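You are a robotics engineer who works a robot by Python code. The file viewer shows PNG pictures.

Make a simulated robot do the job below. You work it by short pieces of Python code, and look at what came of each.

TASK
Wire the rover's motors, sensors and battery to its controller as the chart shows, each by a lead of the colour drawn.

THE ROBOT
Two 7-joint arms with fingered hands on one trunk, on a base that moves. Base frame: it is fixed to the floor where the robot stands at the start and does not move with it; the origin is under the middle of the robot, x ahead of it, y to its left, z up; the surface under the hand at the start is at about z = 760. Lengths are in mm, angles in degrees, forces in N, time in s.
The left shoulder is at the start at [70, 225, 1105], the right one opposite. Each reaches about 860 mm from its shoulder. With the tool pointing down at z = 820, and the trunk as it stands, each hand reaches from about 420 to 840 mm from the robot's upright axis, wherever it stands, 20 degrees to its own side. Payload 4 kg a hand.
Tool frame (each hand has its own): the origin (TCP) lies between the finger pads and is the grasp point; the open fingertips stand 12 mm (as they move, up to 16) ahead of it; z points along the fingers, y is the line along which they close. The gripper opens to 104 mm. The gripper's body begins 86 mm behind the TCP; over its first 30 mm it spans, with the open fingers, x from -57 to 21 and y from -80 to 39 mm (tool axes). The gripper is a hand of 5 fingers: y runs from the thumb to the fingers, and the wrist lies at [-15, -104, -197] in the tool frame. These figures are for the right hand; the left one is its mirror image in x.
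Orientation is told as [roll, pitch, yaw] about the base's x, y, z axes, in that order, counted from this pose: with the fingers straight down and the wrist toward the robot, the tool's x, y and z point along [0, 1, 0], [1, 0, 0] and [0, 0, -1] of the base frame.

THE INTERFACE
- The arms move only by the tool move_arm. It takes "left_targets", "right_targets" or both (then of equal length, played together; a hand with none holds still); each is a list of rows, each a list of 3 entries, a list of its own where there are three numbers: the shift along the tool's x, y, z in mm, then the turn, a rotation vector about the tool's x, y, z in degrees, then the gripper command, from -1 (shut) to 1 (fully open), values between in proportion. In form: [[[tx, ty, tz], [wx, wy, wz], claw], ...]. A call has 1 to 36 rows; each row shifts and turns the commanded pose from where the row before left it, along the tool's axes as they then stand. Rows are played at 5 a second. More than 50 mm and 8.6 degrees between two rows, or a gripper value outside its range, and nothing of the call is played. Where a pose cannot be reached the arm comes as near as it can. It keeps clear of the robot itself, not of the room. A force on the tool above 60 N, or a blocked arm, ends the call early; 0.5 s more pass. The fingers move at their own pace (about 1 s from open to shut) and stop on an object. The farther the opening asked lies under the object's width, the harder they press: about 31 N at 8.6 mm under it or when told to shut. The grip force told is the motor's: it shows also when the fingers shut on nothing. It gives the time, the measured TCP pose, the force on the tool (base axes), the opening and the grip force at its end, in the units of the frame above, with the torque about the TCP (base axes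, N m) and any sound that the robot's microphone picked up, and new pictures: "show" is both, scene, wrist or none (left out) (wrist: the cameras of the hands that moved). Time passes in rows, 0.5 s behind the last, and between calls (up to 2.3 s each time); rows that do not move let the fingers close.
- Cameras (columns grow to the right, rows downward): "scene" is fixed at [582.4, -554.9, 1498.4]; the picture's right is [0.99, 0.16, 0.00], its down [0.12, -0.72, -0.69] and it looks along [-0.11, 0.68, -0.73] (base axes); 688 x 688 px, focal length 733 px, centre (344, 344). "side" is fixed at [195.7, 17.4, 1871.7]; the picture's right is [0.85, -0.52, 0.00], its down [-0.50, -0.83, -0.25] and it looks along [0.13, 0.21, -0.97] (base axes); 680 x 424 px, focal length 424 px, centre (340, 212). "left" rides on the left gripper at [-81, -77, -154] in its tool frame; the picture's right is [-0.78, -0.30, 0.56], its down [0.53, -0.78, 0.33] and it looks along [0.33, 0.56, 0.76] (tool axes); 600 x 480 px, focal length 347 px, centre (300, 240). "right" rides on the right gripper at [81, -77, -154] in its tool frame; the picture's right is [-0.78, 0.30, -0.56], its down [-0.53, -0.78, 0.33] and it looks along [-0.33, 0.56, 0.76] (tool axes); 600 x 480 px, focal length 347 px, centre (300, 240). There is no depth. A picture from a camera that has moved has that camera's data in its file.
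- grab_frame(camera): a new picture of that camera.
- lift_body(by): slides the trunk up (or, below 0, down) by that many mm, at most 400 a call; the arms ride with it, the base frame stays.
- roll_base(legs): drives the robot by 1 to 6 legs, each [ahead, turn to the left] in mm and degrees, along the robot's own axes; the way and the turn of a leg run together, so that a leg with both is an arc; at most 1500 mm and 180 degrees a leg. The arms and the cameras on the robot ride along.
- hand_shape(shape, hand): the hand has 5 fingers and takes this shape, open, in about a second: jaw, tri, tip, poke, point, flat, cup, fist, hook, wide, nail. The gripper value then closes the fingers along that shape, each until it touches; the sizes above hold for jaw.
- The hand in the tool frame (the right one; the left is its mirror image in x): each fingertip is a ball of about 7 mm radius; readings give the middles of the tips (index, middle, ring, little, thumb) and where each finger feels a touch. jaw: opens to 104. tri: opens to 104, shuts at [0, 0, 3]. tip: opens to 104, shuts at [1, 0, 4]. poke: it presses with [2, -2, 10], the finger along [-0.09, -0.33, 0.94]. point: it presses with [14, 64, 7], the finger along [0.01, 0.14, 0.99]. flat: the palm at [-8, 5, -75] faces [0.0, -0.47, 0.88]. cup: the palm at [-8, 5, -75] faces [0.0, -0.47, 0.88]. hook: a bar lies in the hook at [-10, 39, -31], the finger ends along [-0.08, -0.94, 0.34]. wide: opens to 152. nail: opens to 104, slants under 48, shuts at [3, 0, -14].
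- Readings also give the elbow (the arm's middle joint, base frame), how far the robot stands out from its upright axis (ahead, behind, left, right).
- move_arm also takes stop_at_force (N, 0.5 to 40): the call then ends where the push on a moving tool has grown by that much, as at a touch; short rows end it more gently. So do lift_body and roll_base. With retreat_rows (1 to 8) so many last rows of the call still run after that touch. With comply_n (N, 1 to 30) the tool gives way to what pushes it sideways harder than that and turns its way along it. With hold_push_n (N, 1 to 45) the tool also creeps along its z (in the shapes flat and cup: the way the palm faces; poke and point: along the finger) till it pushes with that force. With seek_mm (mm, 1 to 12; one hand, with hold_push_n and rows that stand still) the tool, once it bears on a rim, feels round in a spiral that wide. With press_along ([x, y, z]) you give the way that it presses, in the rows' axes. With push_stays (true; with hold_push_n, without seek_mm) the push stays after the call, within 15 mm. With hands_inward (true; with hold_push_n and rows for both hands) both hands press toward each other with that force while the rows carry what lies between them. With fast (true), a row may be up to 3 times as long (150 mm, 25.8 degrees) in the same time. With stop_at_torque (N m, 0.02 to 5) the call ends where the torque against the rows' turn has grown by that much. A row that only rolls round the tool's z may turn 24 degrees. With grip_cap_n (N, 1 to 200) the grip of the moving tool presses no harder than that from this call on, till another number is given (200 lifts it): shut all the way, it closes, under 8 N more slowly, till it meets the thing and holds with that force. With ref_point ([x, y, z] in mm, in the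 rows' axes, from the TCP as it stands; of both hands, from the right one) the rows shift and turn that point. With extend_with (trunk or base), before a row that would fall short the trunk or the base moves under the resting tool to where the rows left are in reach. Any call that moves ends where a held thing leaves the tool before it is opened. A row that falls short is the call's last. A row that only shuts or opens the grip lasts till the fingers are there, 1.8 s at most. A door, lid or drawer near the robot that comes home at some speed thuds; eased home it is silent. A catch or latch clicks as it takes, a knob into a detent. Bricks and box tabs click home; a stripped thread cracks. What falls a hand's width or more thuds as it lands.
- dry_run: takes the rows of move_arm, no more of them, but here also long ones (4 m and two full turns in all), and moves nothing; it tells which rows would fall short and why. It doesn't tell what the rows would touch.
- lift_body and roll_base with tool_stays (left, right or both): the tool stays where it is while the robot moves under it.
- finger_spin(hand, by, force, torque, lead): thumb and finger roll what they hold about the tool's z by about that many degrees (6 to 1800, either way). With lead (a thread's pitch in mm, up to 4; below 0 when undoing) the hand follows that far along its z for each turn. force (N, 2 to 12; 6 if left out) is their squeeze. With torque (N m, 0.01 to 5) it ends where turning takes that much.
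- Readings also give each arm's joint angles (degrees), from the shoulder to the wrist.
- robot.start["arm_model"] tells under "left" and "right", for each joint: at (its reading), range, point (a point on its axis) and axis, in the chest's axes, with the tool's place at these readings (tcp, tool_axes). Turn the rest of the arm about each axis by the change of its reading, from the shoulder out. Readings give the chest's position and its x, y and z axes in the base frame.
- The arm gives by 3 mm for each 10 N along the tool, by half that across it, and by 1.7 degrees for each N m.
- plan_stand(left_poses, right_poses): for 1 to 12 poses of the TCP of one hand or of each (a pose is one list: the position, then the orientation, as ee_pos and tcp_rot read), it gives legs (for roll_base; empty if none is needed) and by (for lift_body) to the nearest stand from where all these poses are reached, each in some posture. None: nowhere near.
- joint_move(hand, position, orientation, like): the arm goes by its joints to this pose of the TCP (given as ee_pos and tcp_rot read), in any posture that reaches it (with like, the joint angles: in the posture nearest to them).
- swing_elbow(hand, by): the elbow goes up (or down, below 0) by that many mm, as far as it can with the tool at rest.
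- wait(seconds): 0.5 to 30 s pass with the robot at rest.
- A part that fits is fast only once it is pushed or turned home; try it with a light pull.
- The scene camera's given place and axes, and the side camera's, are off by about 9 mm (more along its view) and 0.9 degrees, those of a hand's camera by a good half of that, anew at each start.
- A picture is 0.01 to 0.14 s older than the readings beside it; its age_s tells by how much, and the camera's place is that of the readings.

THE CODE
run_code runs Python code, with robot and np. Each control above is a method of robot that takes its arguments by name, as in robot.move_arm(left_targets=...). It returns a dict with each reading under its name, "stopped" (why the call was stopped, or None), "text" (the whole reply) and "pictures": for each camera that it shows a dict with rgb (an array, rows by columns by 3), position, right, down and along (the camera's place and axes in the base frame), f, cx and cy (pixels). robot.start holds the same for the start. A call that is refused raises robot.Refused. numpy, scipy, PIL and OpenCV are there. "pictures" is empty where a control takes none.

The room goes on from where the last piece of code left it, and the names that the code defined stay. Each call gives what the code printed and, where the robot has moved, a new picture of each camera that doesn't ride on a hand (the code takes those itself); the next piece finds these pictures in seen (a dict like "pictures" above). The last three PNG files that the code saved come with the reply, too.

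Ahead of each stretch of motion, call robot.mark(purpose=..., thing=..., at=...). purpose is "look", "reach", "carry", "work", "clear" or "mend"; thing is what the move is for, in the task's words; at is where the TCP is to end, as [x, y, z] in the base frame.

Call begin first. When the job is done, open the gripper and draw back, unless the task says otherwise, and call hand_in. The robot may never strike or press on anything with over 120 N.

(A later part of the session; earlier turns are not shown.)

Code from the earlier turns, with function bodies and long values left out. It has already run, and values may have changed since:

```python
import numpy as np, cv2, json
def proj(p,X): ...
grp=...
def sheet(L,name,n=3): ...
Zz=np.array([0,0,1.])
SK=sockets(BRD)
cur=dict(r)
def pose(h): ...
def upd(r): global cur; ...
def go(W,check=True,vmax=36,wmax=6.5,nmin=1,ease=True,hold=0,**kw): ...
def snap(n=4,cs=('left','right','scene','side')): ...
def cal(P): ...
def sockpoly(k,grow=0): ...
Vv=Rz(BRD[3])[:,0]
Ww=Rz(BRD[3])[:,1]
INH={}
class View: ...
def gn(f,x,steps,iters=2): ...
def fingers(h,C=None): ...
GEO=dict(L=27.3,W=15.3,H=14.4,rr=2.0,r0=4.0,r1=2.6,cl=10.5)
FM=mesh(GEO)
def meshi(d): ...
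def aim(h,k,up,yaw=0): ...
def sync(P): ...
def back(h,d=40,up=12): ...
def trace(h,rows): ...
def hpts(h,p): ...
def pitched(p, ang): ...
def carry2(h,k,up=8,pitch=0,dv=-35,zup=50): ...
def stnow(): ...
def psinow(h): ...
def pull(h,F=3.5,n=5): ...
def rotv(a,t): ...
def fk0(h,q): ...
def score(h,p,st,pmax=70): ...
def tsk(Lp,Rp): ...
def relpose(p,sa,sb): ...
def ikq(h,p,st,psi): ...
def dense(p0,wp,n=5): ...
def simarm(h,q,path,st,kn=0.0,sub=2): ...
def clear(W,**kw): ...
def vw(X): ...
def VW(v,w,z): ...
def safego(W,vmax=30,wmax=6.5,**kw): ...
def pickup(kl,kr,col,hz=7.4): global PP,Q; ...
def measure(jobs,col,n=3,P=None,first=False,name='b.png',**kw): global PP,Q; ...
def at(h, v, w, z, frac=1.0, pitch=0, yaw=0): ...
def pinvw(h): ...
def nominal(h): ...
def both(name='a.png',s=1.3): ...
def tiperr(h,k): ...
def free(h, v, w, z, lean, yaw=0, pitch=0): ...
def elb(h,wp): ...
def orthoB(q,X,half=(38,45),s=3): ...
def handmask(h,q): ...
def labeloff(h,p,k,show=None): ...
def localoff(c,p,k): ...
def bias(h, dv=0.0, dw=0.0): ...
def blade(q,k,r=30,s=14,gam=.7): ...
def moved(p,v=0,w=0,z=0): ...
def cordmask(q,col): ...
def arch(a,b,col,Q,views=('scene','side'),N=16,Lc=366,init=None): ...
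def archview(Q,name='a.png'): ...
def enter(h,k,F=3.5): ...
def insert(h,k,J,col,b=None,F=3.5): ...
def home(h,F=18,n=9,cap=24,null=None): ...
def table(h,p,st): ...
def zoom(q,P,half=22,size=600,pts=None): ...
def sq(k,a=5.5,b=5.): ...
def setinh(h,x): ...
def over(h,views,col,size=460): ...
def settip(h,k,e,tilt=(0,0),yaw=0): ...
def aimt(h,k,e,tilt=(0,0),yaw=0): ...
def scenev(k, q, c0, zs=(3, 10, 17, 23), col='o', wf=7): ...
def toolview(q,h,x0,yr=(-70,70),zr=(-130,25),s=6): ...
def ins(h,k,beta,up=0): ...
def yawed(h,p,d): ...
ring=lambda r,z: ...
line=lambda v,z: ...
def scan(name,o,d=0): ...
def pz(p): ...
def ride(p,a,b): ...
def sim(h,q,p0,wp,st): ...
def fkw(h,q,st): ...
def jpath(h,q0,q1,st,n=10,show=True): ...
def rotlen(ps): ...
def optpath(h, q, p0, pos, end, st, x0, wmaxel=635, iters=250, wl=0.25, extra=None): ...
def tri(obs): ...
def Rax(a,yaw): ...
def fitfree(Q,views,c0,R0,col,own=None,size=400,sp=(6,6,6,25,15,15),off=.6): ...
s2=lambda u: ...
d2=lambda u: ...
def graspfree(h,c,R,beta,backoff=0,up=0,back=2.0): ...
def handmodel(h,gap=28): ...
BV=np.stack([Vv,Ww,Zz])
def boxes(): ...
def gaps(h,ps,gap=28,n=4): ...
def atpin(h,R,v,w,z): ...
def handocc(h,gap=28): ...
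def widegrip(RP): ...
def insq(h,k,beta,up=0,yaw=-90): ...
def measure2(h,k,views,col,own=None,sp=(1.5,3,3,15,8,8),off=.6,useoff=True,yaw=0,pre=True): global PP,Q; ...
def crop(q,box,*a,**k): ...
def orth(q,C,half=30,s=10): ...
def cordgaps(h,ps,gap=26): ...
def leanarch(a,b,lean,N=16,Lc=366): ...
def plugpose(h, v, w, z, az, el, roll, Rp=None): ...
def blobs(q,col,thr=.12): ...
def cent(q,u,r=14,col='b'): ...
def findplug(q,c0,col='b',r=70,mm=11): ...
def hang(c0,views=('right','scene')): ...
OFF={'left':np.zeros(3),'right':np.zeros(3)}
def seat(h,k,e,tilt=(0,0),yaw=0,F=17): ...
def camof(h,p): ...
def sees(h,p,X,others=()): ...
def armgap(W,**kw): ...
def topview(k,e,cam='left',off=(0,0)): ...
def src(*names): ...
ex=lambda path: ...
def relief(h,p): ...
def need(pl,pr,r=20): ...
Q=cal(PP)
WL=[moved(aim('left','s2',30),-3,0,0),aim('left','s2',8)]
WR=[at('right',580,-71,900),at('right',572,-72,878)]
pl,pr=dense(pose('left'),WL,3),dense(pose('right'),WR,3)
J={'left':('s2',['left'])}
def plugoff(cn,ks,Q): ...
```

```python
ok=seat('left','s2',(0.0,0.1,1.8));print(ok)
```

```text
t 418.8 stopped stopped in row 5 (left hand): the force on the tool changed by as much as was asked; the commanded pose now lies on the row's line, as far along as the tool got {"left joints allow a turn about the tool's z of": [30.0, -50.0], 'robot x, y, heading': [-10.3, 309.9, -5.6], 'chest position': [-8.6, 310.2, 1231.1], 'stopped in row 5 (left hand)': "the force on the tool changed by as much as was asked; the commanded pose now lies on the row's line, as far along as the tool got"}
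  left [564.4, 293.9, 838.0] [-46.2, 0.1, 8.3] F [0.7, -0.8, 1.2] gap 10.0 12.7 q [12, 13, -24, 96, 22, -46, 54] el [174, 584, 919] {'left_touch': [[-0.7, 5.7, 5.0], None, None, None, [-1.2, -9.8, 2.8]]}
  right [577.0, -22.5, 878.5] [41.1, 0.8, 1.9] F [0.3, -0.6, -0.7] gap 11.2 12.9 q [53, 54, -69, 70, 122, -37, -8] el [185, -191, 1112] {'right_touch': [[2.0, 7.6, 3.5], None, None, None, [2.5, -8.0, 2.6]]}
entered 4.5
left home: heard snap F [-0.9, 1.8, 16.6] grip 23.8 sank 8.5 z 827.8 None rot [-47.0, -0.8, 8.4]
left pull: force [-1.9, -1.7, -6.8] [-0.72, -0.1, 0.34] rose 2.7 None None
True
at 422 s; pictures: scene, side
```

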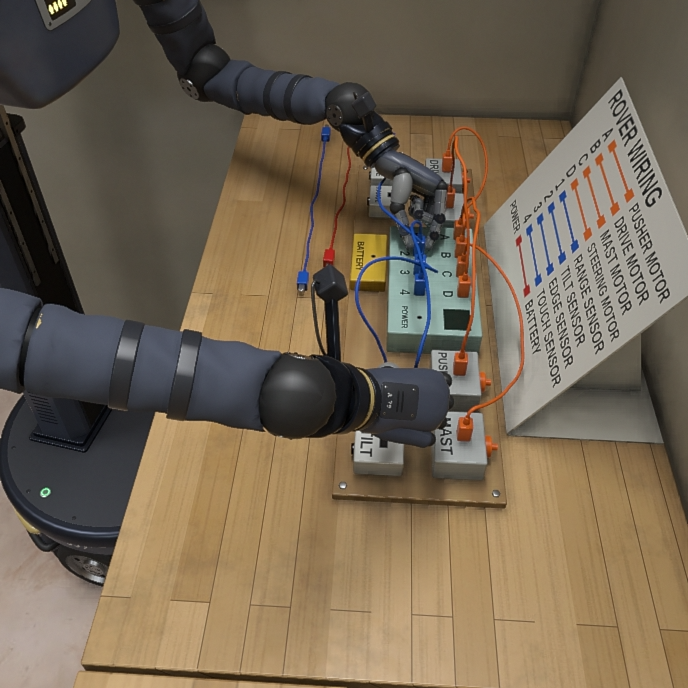

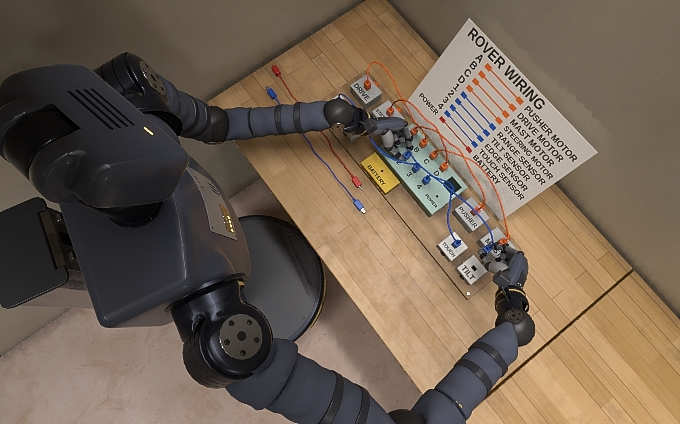

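```python
OFF['right']=np.zeros(3)
WR=[moved(aim('right','TILT',30),10,8,0),aim('right','TILT',9)]
pr=dense(pose('right'),WR,3);print([need(pose('left'),b) for b in pr],cordgaps('right',pr,13),gaps('right',pr,13))
robot.mark(purpose='carry',thing='blue lead plug to TILT sensor',at=WR[-1][0].tolist())
go({'right':WR},vmax=9,stop_at_force=3,hold=3)
J={'right':('TILT',['right','left'])}
measure(J,'b')
sheet([crop(Q['scene'],(320,200,500,500),2),crop(Q['side'],(370,110,530,310),3),crop(Q['left'],(0,0,600,480),1.1),crop(Q['right'],(0,0,600,480),1.1)],'a.png',2)
```

```text
[340, 345, 350, 352, 355, 358] {'C-MAST': 50, 's4-TOUCH': 52, 'B-DRIVE': 316, 'A-PUSHER': 103, 'D-STEERING': 235, 's3-EDGE': 264} [('TILT', 28), ('MAST', 44), ('relief MAST', 45), ('TOUCH', 51)]
t 426.2 stopped None {"right joints allow a turn about the tool's z of": [130.0, -40.0], 'robot x, y, heading': [-10.3, 309.9, -5.6], 'chest position': [-8.4, 311.1, 1231.5]}
  left [565.4, 294.1, 830.5] [-46.2, 0.1, 8.3] F [-1.8, 0.3, -6.5] gap 7.7 23.7 q [12, 12, -24, 96, 22, -45, 53] el [171, 584, 915] {'left_mean force': [-1.1, -0.86, -6.18], 'left_touch': [[-1.6, 6.6, 3.4], None, None, None, [-0.1, -9.0, 2.4]]}
  right [551.8, -47.1, 840.0] [41.2, 0.4, 1.8] F [0.4, 0.0, 0.6] gap 11.6 13.6 q [45, 55, -64, 67, 127, -38, -19] el [166, -194, 1091] {'right_mean force': [0.01, 0.28, -0.12], 'right_touch': [[1.8, 7.7, 4.2], None, None, None, [1.3, -8.0, 2.0]]}
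code62:25: RuntimeWarning: invalid value encountered in scalar divide
  Bs=cv2.warpAffine(B_,np.float32([[1,0,-dw*3],[0,1,-dv*3]]),B_.shape[::-1]);a,b=A_[m],Bs[m];best.append((a@b/np.sqrt((a@a)*(b@b)),dv,dw))
left TILT label offset v,w -3.00 -3.00 score nan px 0
left sees ['POWER'] offset [ 0.63 -0.44  0.19] res 0.55
right TILT label offset v,w -1.17 0.33 score 0.97 px 1646
right ['right'] cost 0.326 [0.3, -0.3, 2.0, -4.4, -0.7, 1.7, 0.3] sd [0.6, 0.3, 0.2, 1.2, 0.9, 1.2, 0.2] tip [551.8, -45.6, 811.0]
right TILT tip v,w,z [ 0.27 -0.27 11.34] tilt v,w [ 1.2 -1.5] yaw 0.8
at 427 s; pictures: scene, side, c.png, b.png, a.png
```

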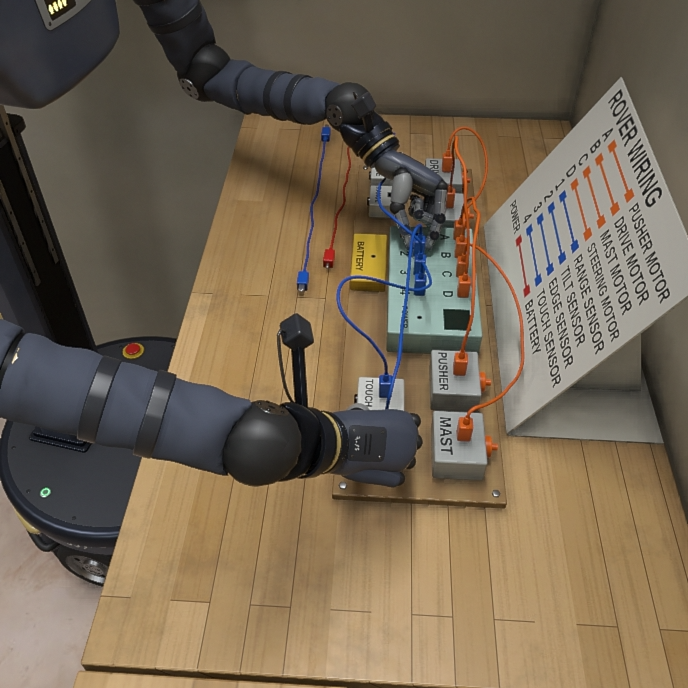

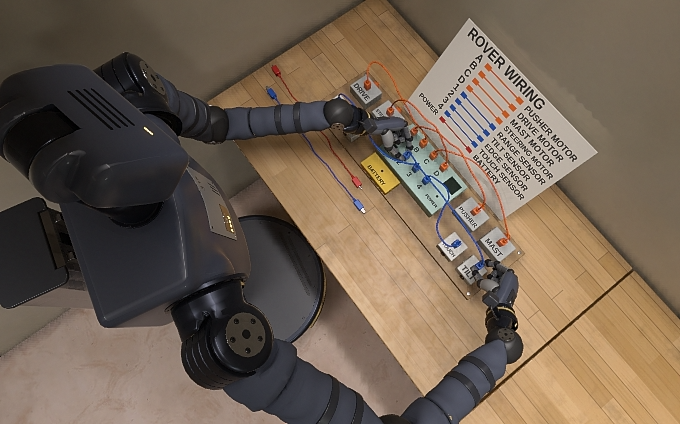

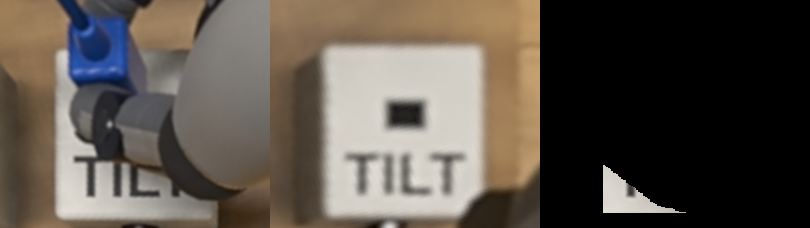

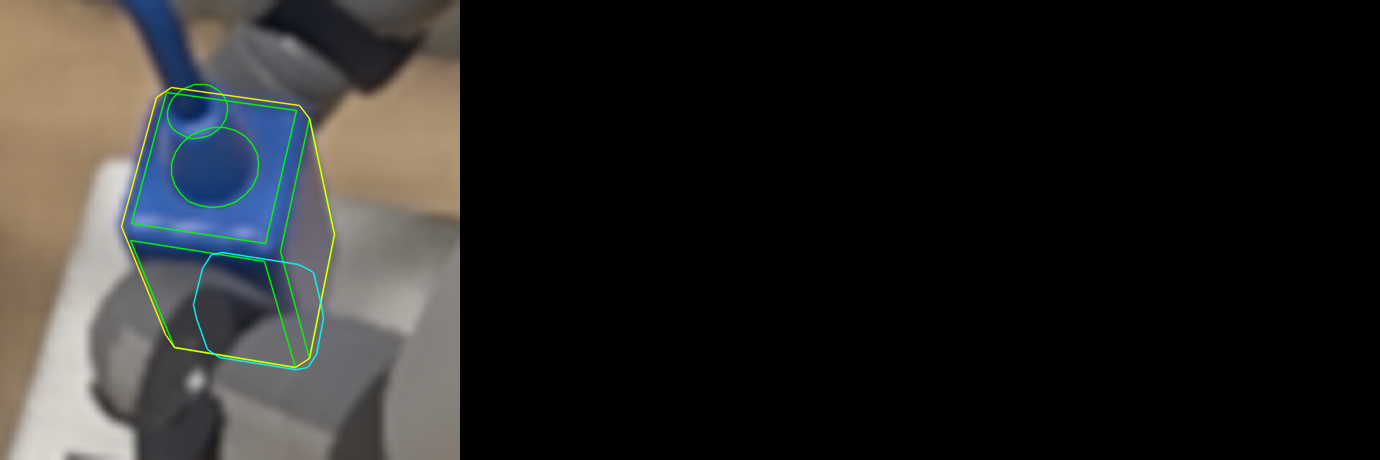

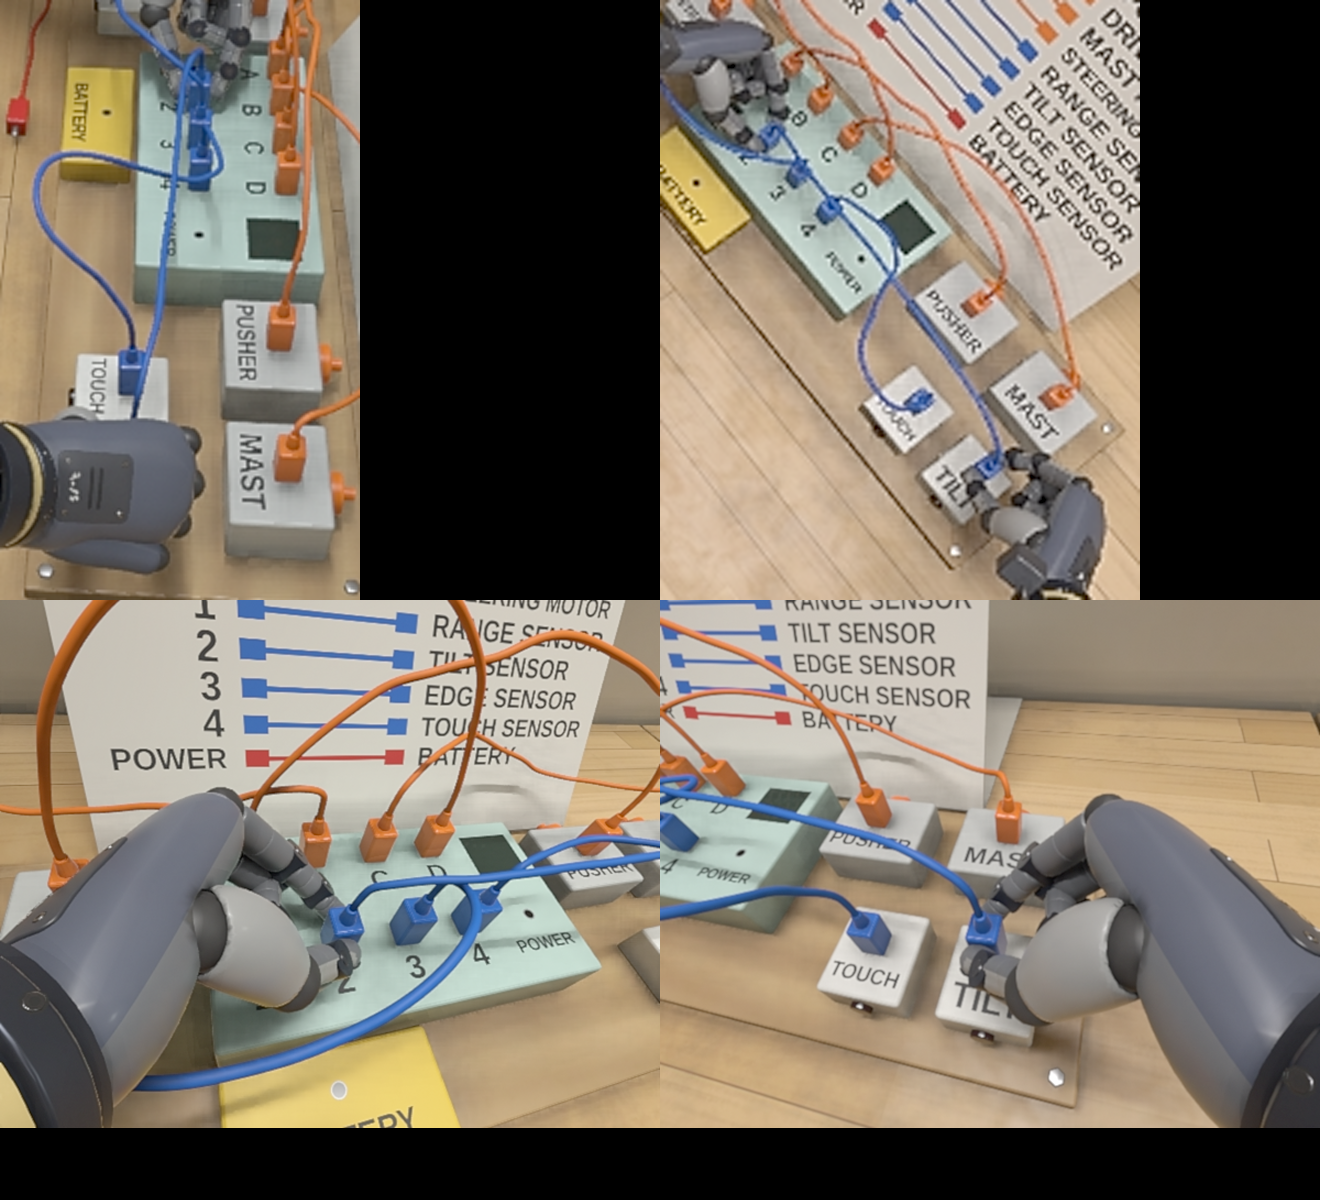

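```python
L=plugoff('right',['TOUCH','MAST','PUSHER'],Q)
sync(snap(1,('left',)))
go({'right':[aimt('right','TILT',(0,0,2.4),tilt=(0.4,-0.4))],'left':[moved(pose('left'),0,0,-1.8)]},vmax=5,hold=3,check=False)
J={'right':('TILT',['right'])}
measure(J,'b')
L+=plugoff('right',['TOUCH','MAST','PUSHER'],Q);sheet(L,'a.png',3)
```

```text
right TOUCH appears at v,w [ 0.07 -0.47]
right MAST appears at v,w [ 0.14 -0.86]
right PUSHER appears at v,w [ 0.09 -0.47]
t 428.2 stopped None {"left joints allow a turn about the tool's z of": [30.0, -50.0], "right joints allow a turn about the tool's z of": [130.0, -40.0], 'robot x, y, heading': [-10.3, 309.9, -5.6], 'chest position': [-8.9, 309.5, 1232.4]}
  left [565.5, 293.9, 830.0] [-46.2, 0.0, 8.3] F [-1.4, 0.0, -1.9] gap 7.7 23.5 q [12, 12, -24, 95, 22, -44, 53] el [168, 579, 917] {'left_mean force': [-0.95, -0.01, -1.16], 'left_touch': [[-1.3, 7.1, 4.2], None, None, None, [-1.0, -8.4, 2.9]]}
  right [551.5, -48.4, 830.6] [41.9, 1.2, 0.9] F [1.0, 0.1, 3.1] gap 11.7 13.0 q [44, 54, -64, 65, 127, -38, -19] el [165, -188, 1088] {'right_mean force': [0.28, 0.77, 2.25], 'right_touch': [[2.2, 7.6, 3.8], None, None, None, [2.2, -7.8, 3.3]]}
right TILT label offset v,w 0.67 -0.17 score 0.96 px 1934
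right ['right'] cost 0.250 [0.2, -0.3, 1.5, -3.8, -2.9, 1.6, 0.6] sd [0.6, 0.3, 0.2, 1.1, 0.8, 1.4, 0.2] tip [551.3, -47.4, 802.6]
right TILT tip v,w,z [-0.32 -2.01  2.87] tilt v,w [ 0.3 -3. ] yaw -0.5
right TOUCH appears at v,w [ 0.05 -0.32]
right MAST appears at v,w [ 0.28 -0.71]
right PUSHER appears at v,w [ 0.28 -0.16]
at 428 s; pictures: scene, side, c.png, b.png, a.png
```

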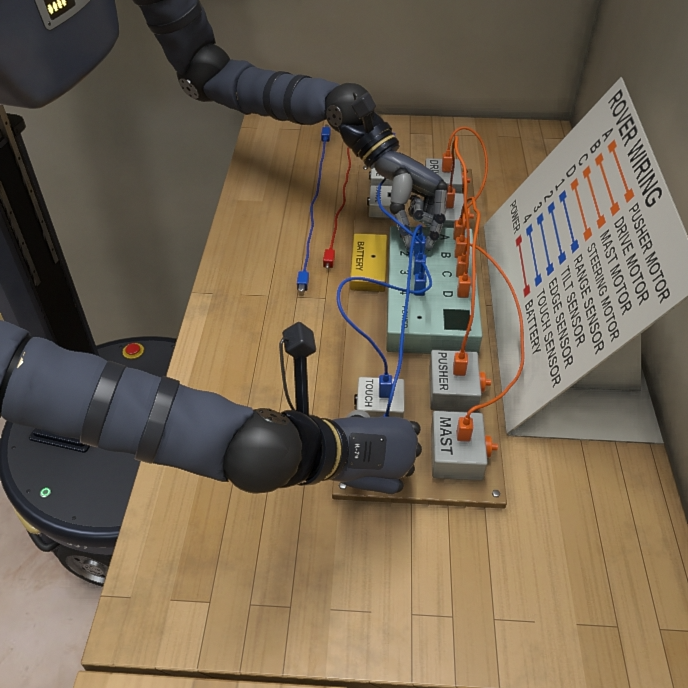

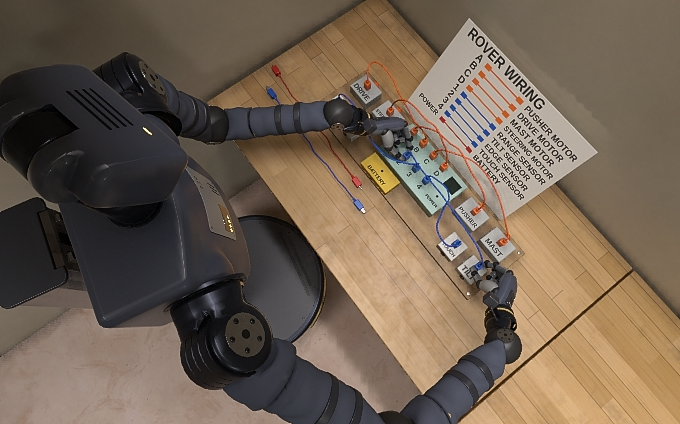

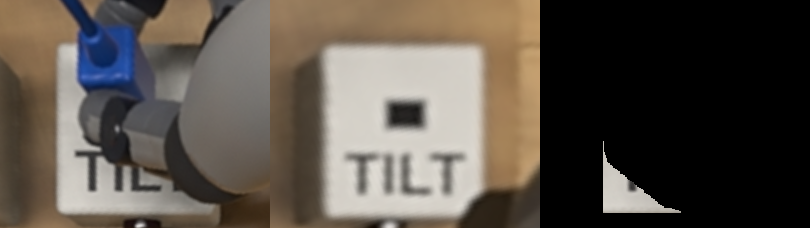

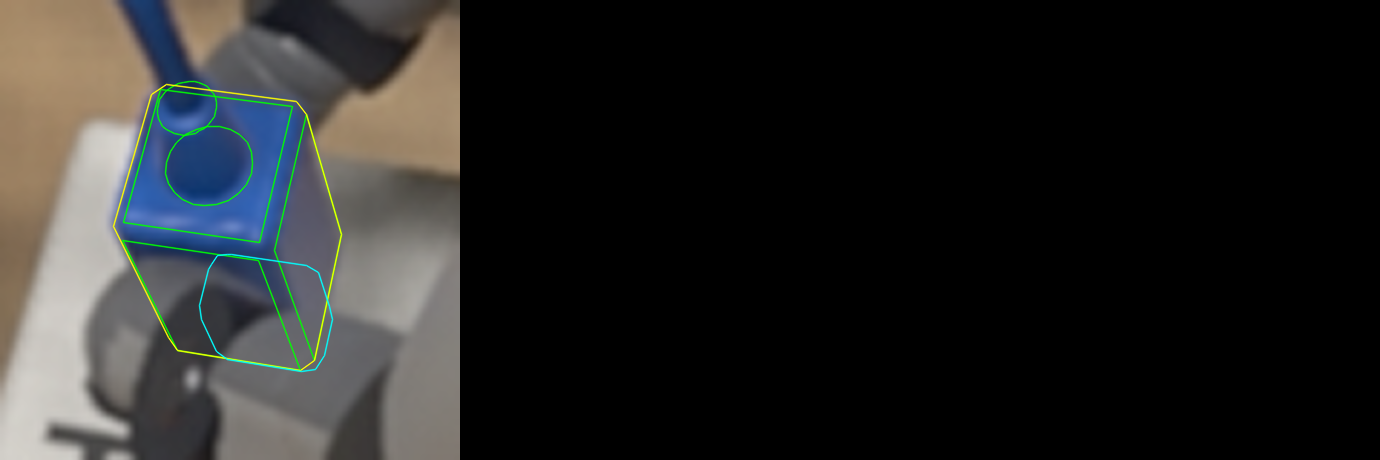

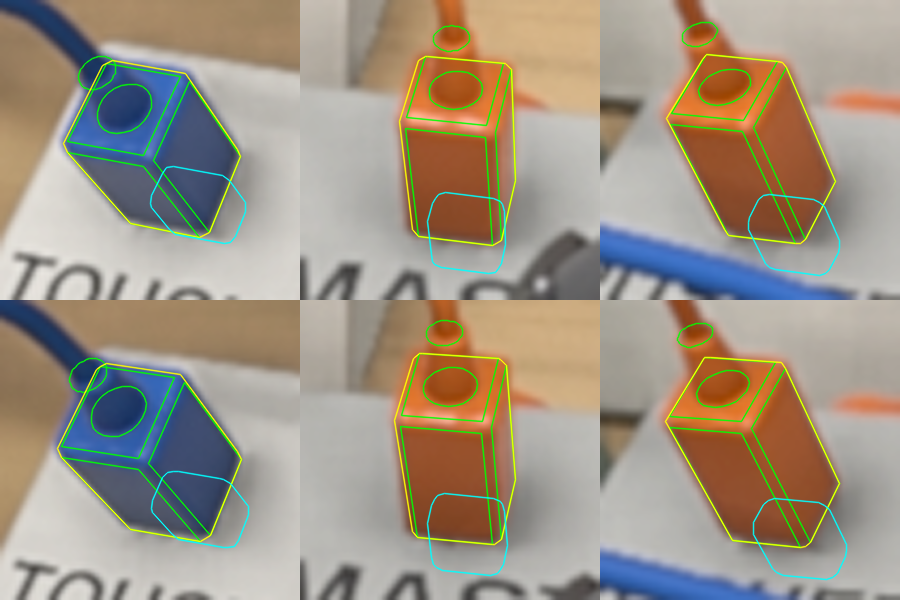

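```python
settip('right','TILT',(-0.4,-1.7,-0.2),(0.3,-3.0),-0.5)
robot.mark(purpose='mend',thing='blue lead plug at TILT sensor',at=aimt('right','TILT',(0,0,2.2))[0].tolist())
p=pose('right')
go({'right':[moved(p,0,0.3,1.8),aimt('right','TILT',(0,0,2.2))]},vmax=3,wmax=2,hold=3,check=False)
measure(J,'b')
L=plugoff('right',['TOUCH','MAST','PUSHER'],Q);print(cur['right_ee_pos'])
```

```text
t 429.7 stopped None {"right joints allow a turn about the tool's z of": [130.0, -40.0], 'robot x, y, heading': [-10.3, 309.9, -5.6], 'chest position': [-8.6, 309.3, 1232.4]}
  left [564.2, 293.6, 830.1] [-46.2, 0.0, 8.3] F [-0.6, 0.9, 0.4] gap 7.7 23.9 q [12, 12, -24, 95, 22, -44, 53] el [168, 579, 917] {'left_mean force': [0.09, -0.06, -0.42], 'left_touch': [[-1.0, 6.9, 3.7], None, None, None, [-0.9, -9.0, 2.9]]}
  right [551.9, -46.4, 831.6] [45.0, 1.9, 1.5] F [-0.5, 0.8, 0.2] gap 11.7 13.0 q [44, 52, -62, 62, 130, -41, -21] el [168, -185, 1082] {'right_mean force': [-0.18, 0.36, 0.17], 'right_touch': [[2.3, 7.5, 3.9], None, None, None, [2.5, -8.4, 2.4]]}
right TILT label offset v,w -1.00 -1.17 score 0.97 px 1350
right ['right'] cost 0.377 [0.2, -0.2, 1.8, -3.9, -1.5, 1.1, 0.3] sd [0.6, 0.3, 0.2, 1.3, 1.0, 1.2, 0.2] tip [551.4, -43.8, 802.4]
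right TILT tip v,w,z [0.08 1.57 2.68] tilt v,w [-0.6  1.6] yaw -0.0
right TOUCH appears at v,w [-0.14 -0.67]
right MAST appears at v,w [-0.27 -0.39]
right PUSHER appears at v,w [-0.78 -0.73]
[551.8369544620273, -46.565239906037384, 831.23]
at 430 s; pictures: scene, side, c.png, b.png
```

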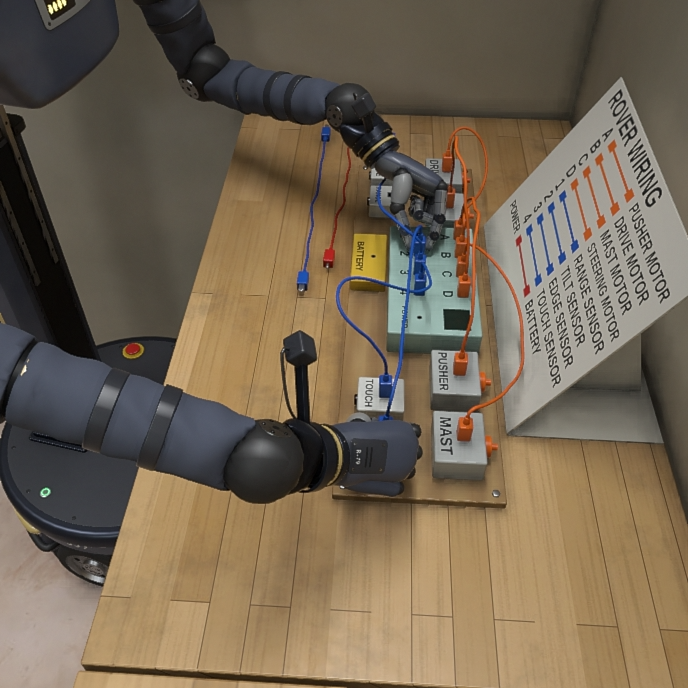

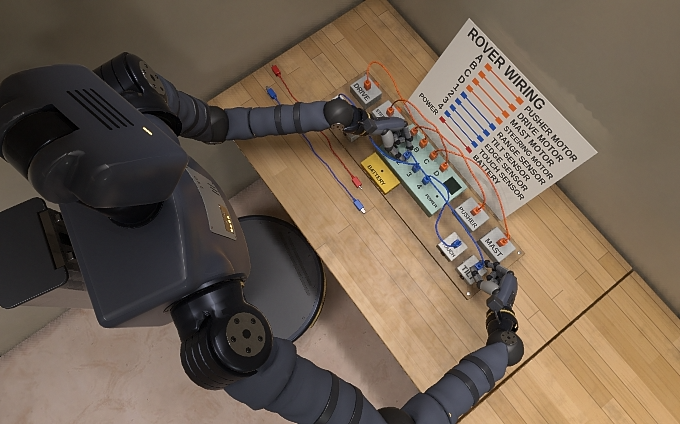

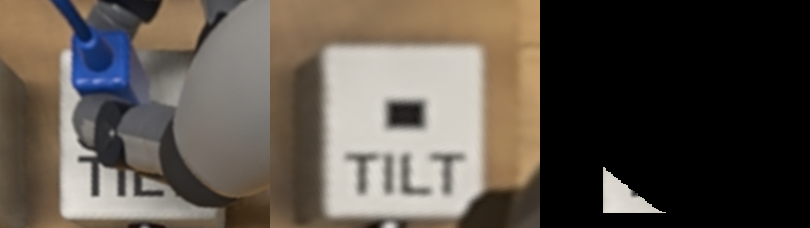

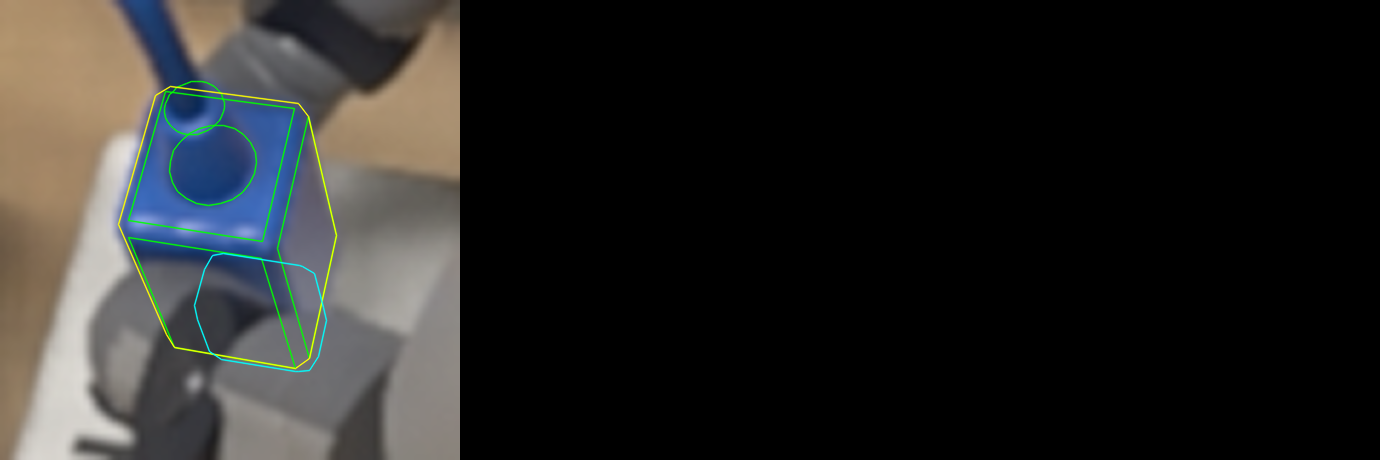

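```python
ok=seat('right','TILT',(0.35,1.9,1.0),tilt=(-0.6,1.6));print(ok)
```

```text
t 431.4 stopped stopped in row 6 (right hand): the force on the tool changed by as much as was asked; the commanded pose now lies on the row's line, as far along as the tool got {"right joints allow a turn about the tool's z of": [120.0, -40.0], 'robot x, y, heading': [-10.3, 309.9, -5.6], 'chest position': [-8.7, 309.4, 1232.3], 'stopped in row 6 (right hand)': "the force on the tool changed by as much as was asked; the commanded pose now lies on the row's line, as far along as the tool got"}
  left [564.2, 293.6, 830.1] [-46.2, 0.0, 8.3] F [0.3, -0.1, -0.1] gap 7.7 24.1 q [12, 12, -24, 95, 22, -44, 53] el [168, 579, 917] {'left_touch': [[-0.2, 7.3, 4.0], None, None, None, [-1.4, -9.1, 2.8]]}
  right [551.3, -47.9, 831.0] [45.0, 1.8, 1.5] F [-0.1, 0.1, 1.3] gap 11.7 13.2 q [44, 52, -61, 62, 130, -42, -22] el [166, -185, 1080] {'right_touch': [[1.9, 7.8, 4.1], None, None, None, [1.8, -8.3, 3.0]]}
entered -2.3
ON THE RIM
False
at 431 s; pictures: scene, side
```

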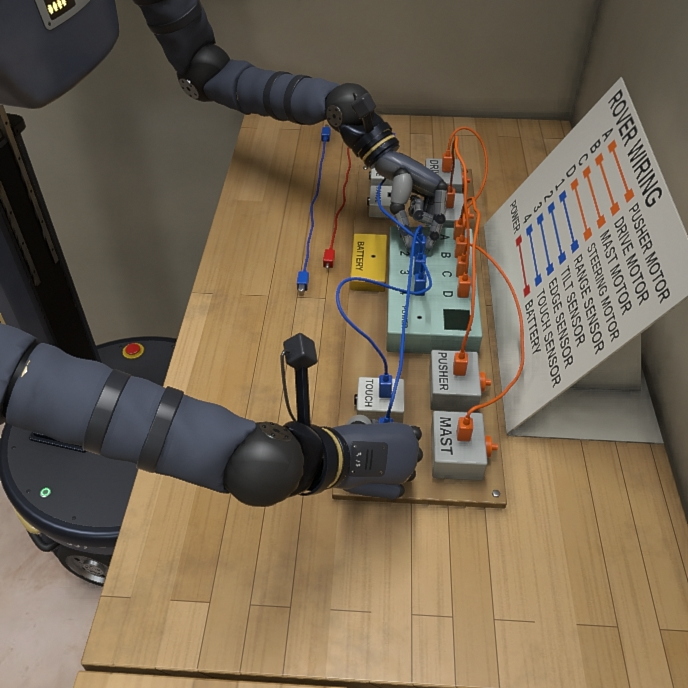

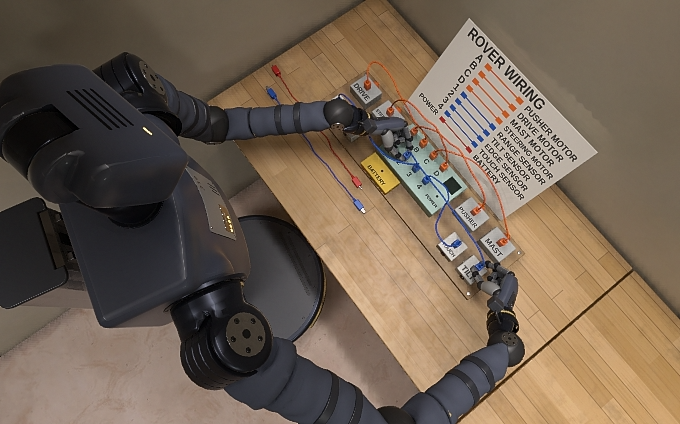

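```python
PP=snap(10,('right','scene','side'));sync(PP);Q=cal(PP)
R0=np.stack([-Zz,Vv,np.cross(-Zz,Vv)],1);c0=SK['TILT']+Zz*26
L=[]
for cn in('scene','side','right'):
    v=View(Q[cn],cn,c0,'b');v.prep(c0,R0,FM,GEO,2);L.append(v.show(c0,R0,FM,440))
L+=[blade(Q['side'],'TILT',r=16,s=14),blade(Q['scene'],'TILT',r=22,s=10)]
sheet(L,'a.png',3)
for cn in('scene','side','right'): plugoff(cn,['TOUCH','MAST','PUSHER'],Q)
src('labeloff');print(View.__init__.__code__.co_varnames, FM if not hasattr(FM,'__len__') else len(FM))
```

```text
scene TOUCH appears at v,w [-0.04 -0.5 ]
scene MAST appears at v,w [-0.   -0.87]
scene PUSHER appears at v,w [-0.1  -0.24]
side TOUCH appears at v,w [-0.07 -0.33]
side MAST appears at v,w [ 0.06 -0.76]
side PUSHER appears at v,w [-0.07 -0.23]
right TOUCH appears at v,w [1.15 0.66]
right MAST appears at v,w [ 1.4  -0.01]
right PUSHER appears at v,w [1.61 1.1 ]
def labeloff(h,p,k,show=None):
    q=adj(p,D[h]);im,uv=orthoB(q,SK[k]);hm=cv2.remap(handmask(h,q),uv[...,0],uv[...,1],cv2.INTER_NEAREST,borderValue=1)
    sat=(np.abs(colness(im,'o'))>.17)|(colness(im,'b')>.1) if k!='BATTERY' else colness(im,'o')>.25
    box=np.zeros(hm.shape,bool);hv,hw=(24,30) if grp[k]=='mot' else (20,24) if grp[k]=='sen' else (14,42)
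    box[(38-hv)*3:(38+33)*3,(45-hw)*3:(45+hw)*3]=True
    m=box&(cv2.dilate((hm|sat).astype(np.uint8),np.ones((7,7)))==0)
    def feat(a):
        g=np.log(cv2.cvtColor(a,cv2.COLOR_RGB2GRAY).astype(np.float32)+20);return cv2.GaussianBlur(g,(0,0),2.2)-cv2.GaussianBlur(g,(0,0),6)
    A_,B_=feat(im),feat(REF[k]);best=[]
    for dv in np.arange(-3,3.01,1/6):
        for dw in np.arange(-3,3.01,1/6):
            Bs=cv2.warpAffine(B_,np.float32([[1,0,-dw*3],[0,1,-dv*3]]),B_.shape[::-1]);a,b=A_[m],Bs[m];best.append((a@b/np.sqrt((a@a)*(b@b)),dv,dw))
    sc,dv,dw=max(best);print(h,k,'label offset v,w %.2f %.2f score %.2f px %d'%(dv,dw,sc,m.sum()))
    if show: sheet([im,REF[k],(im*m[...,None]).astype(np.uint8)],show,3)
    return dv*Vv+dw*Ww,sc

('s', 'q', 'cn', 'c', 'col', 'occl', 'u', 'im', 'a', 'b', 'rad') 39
at 431 s; pictures: a.png
```

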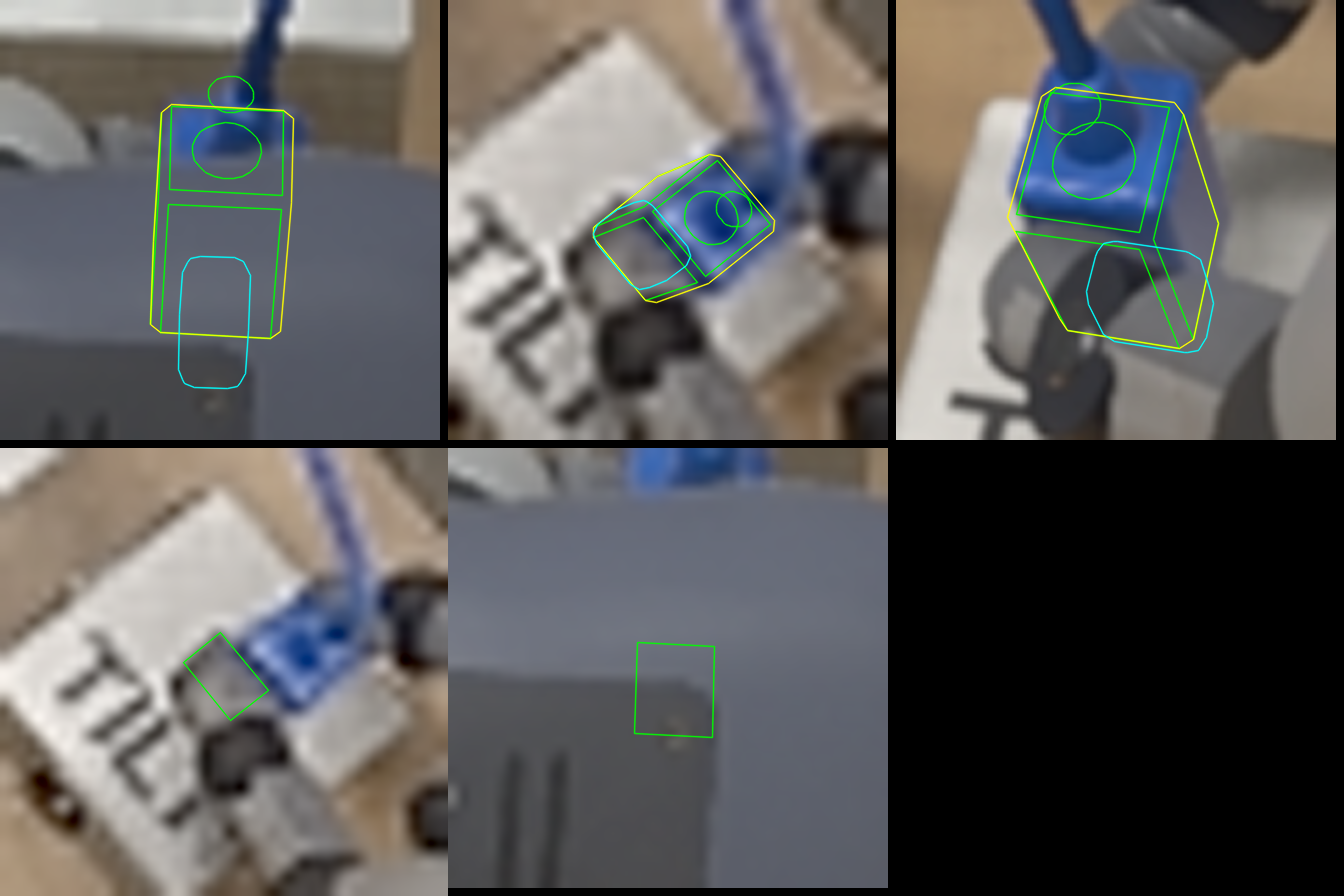

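```python
def camoff(cn,ks,Q,truth):
    R=np.stack([-Zz,Vv,np.cross(-Zz,Vv)],1);VS=[];x=np.zeros(3)
    cs=[SK[k]+Zz*13.65+VW(*truth.get(k,(0,0)),0) for k in ks]
    for k,c in zip(ks,cs): VS.append(View(Q[cn],cn,c,'o' if (k in('A','B','C','D') or grp.get(k)=='mot') else 'b'))
    for i in range(4):
        for v,c in zip(VS,cs): v.prep(c+x,R,FM,GEO,2.5)
        x,sd,_=gn(lambda x:np.concatenate([v.res(c+x,R,FM)/50 for v,c in zip(VS,cs)]+[x/1.0]),x,np.array([.3,.3,.3]),2)
    print(cn,'offset',(BV@x).round(2),sd.round(2));return x
TRUE={'TOUCH':(-.05,-.42),'MAST':(.03,-.8),'PUSHER':(-.08,-.24)}
d=camoff('right',['TOUCH','MAST','PUSHER'],Q,TRUE)
Qc=dict(Q);Qc['right']=dict(Q['right']);Qc['right']['position']=Q['right']['position']-d
def fittip(h,k,Qc,views,z0,zsd,x0,col='b'):
    def get(x):
        a=-Zz+np.tan(np.radians(x[3]))*Vv+np.tan(np.radians(x[4]))*Ww;R=Rax(a,x[5]);return SK[k]+VW(*x[:3])-26*R[:,0],R
    x=np.r_[x0,0.5];VS=[View(Qc[v],v,get(x)[0],col,fingers(h,cur) if v==h else handocc(h,13)) for v in views]
    def f(x):
        c,R=get(x);return np.concatenate([v.res(c,R,meshi(x[6]) if v.cn==h else FM)/(70 if v.cn==h else 40) for v in VS]+[[(x[2]-z0)/zsd,(x[6]-.6)/.5],x[3:6]/6])
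    for mar in(5,3.5,2.5,2,2):
        c,R=get(x)
        for v in VS: v.prep(c,R,meshi(x[6]) if v.cn==h else FM,GEO,mar if v.k>1.2 else 2)
        x,sd,_=gn(f,x,np.array([.2,.2,.2,.6,.6,.8,.2]),2)
    c,R=get(x);print(views,'tip',x[:3].round(2),'tilt,yaw',x[3:6].round(1),'infl',x[6].round(2),'sd',sd.round(1),'centre',(BV@(c-SK[k])).round(2))
    return x,[v.show(c,R,meshi(x[6]) if v.cn==h else FM,440) for v in VS]
x,L=fittip('right','TILT',Qc,['right'],0,.2,np.array([1.5,0,0,0,1,0]))
x,L2=fittip('right','TILT',Qc,['right','side'],0,.2,np.array([1.5,0,0,0,1,0]))
sheet(L+L2,'a.png',3)
ft=np.array(cur['right_fingertips']);P_,R_=pose('right');print('finger mid',(BV@(P_-d+R_@((ft[0]+ft[4])/2+np.array([0,.4,0]))-SK['TILT'])).round(2))
```

```text
right offset [0.69 0.32 1.25] [0.08 0.11 0.15]
['right'] tip [-0.26 -1.04  0.05] tilt,yaw [-2.8 -0.1  0.2] infl 0.76 sd [0.9 0.4 0.2 1.4 0.6 1.4 0.2] centre [ 1.   -0.97 26.02]
['right', 'side'] tip [-0.34 -1.04  0.03] tilt,yaw [-2.9 -0.2  0.5] infl 0.74 sd [0.8 0.4 0.2 1.3 0.7 1.1 0.2] centre [ 0.99 -0.96 25.99]
finger mid [ 0.42 -4.39 27.53]
at 431 s; pictures: a.png
```

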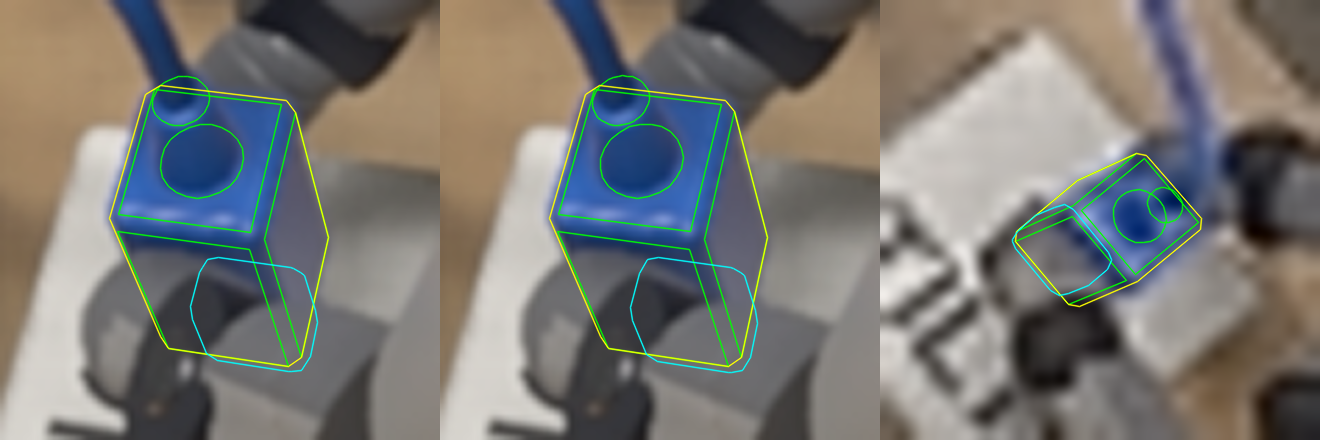

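```python
def getx(k,x):
    a=-Zz+np.tan(np.radians(x[3]))*Vv+np.tan(np.radians(x[4]))*Ww;R=Rax(a,x[5]);return SK[k]+VW(*x[:3])-26*R[:,0],R
L=[]
for cn in('scene','right'):
  for xx in([-.3,-1,0,-2.8,-.1,.2],[1.2,-1,0,-0.6,-.1,.2]):
    c,R=getx('TILT',xx);v=View(Qc[cn],cn,c,'b');v.prep(c,R,FM,GEO,2);L.append(v.show(c,R,FM,600))
  u=proj(Qc[cn],SK['TILT']+Zz*(38 if cn=='scene' else 30));r=13 if cn=='scene' else 30
  L.append(crop(Qc[cn],(int(u[0])-r,int(u[1])-r,int(u[0])+r,int(u[1])+r),300/r,gam=.75))
sheet(L,'a.png',3)
print(GEO if not callable(GEO) else 'fn');print((BV@(sockpoly('TILT')-SK['TILT']).T).T.round(1));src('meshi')
```

```text
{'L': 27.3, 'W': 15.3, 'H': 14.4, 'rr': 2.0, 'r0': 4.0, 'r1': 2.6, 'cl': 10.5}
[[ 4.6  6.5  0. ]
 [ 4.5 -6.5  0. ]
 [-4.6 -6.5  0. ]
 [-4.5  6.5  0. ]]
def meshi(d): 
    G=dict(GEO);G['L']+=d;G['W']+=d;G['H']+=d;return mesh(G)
at 431 s; pictures: a.png
```

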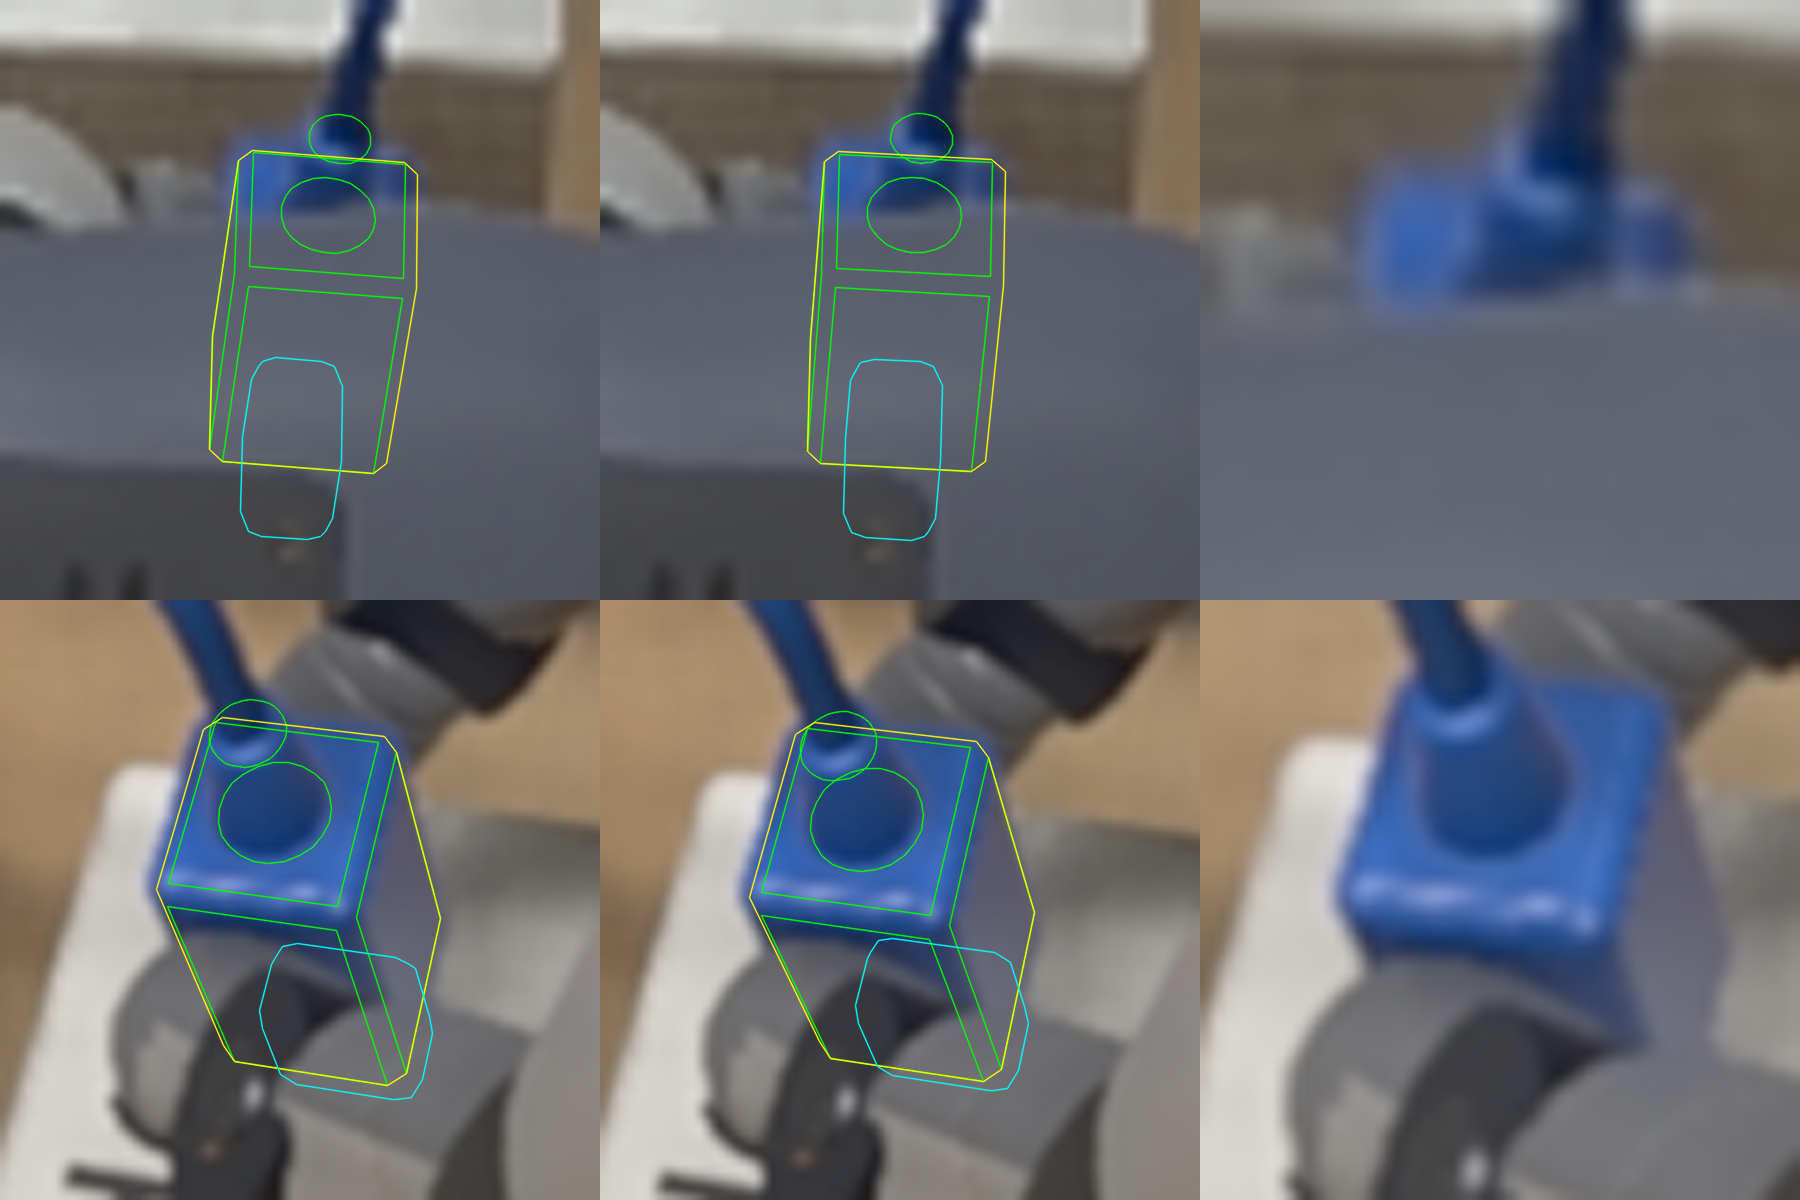

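```python
def ftmean(h,n):
    F=[];T=[];M=[]
    for i in range(n):
        r=robot.wait(seconds=0.5);F.append(r[h+'_ft_force']);T.append(r[h+'_ft_torque']);M.append(r.get(h+'_mean force'))
    upd(r);F,T=np.array(F),np.array(T);print('F',(BV@F.mean(0)).round(2),F.std(0).round(2),'M',(BV@np.mean(M,0)).round(2),'T mNm',(BV@T.mean(0)*1000).round(1),(T.std(0)*1000).round(1));return BV@np.mean(M,0),BV@T.mean(0)*1000
print([k for k in cur if 'right' in k])
a=ftmean('right',6)
```

```text
['right_ee_pos', 'right_tcp_rot', 'right_ft_force', 'right_torque', 'right_finger_gap', 'right_finger_force', 'right_shape', 'right_fingertips', 'right_touch', 'right_joint angles', 'right_elbow', "right joints allow a turn about the tool's z of", 'stopped in row 6 (right hand)']
Traceback (most recent call last):
  File "code204", line 7, in <module>
    a=ftmean('right',6)
  File "code204", line 4, in ftmean
    r=robot.wait(seconds=0.5);F.append(r[h+'_ft_force']);T.append(r[h+'_ft_torque']);M.append(r.get(h+'_mean force'))
                                                                  ~^^^^^^^^^^^^^^^^
KeyError: 'right_ft_torque'
at 432 s; pictures: scene, side
```

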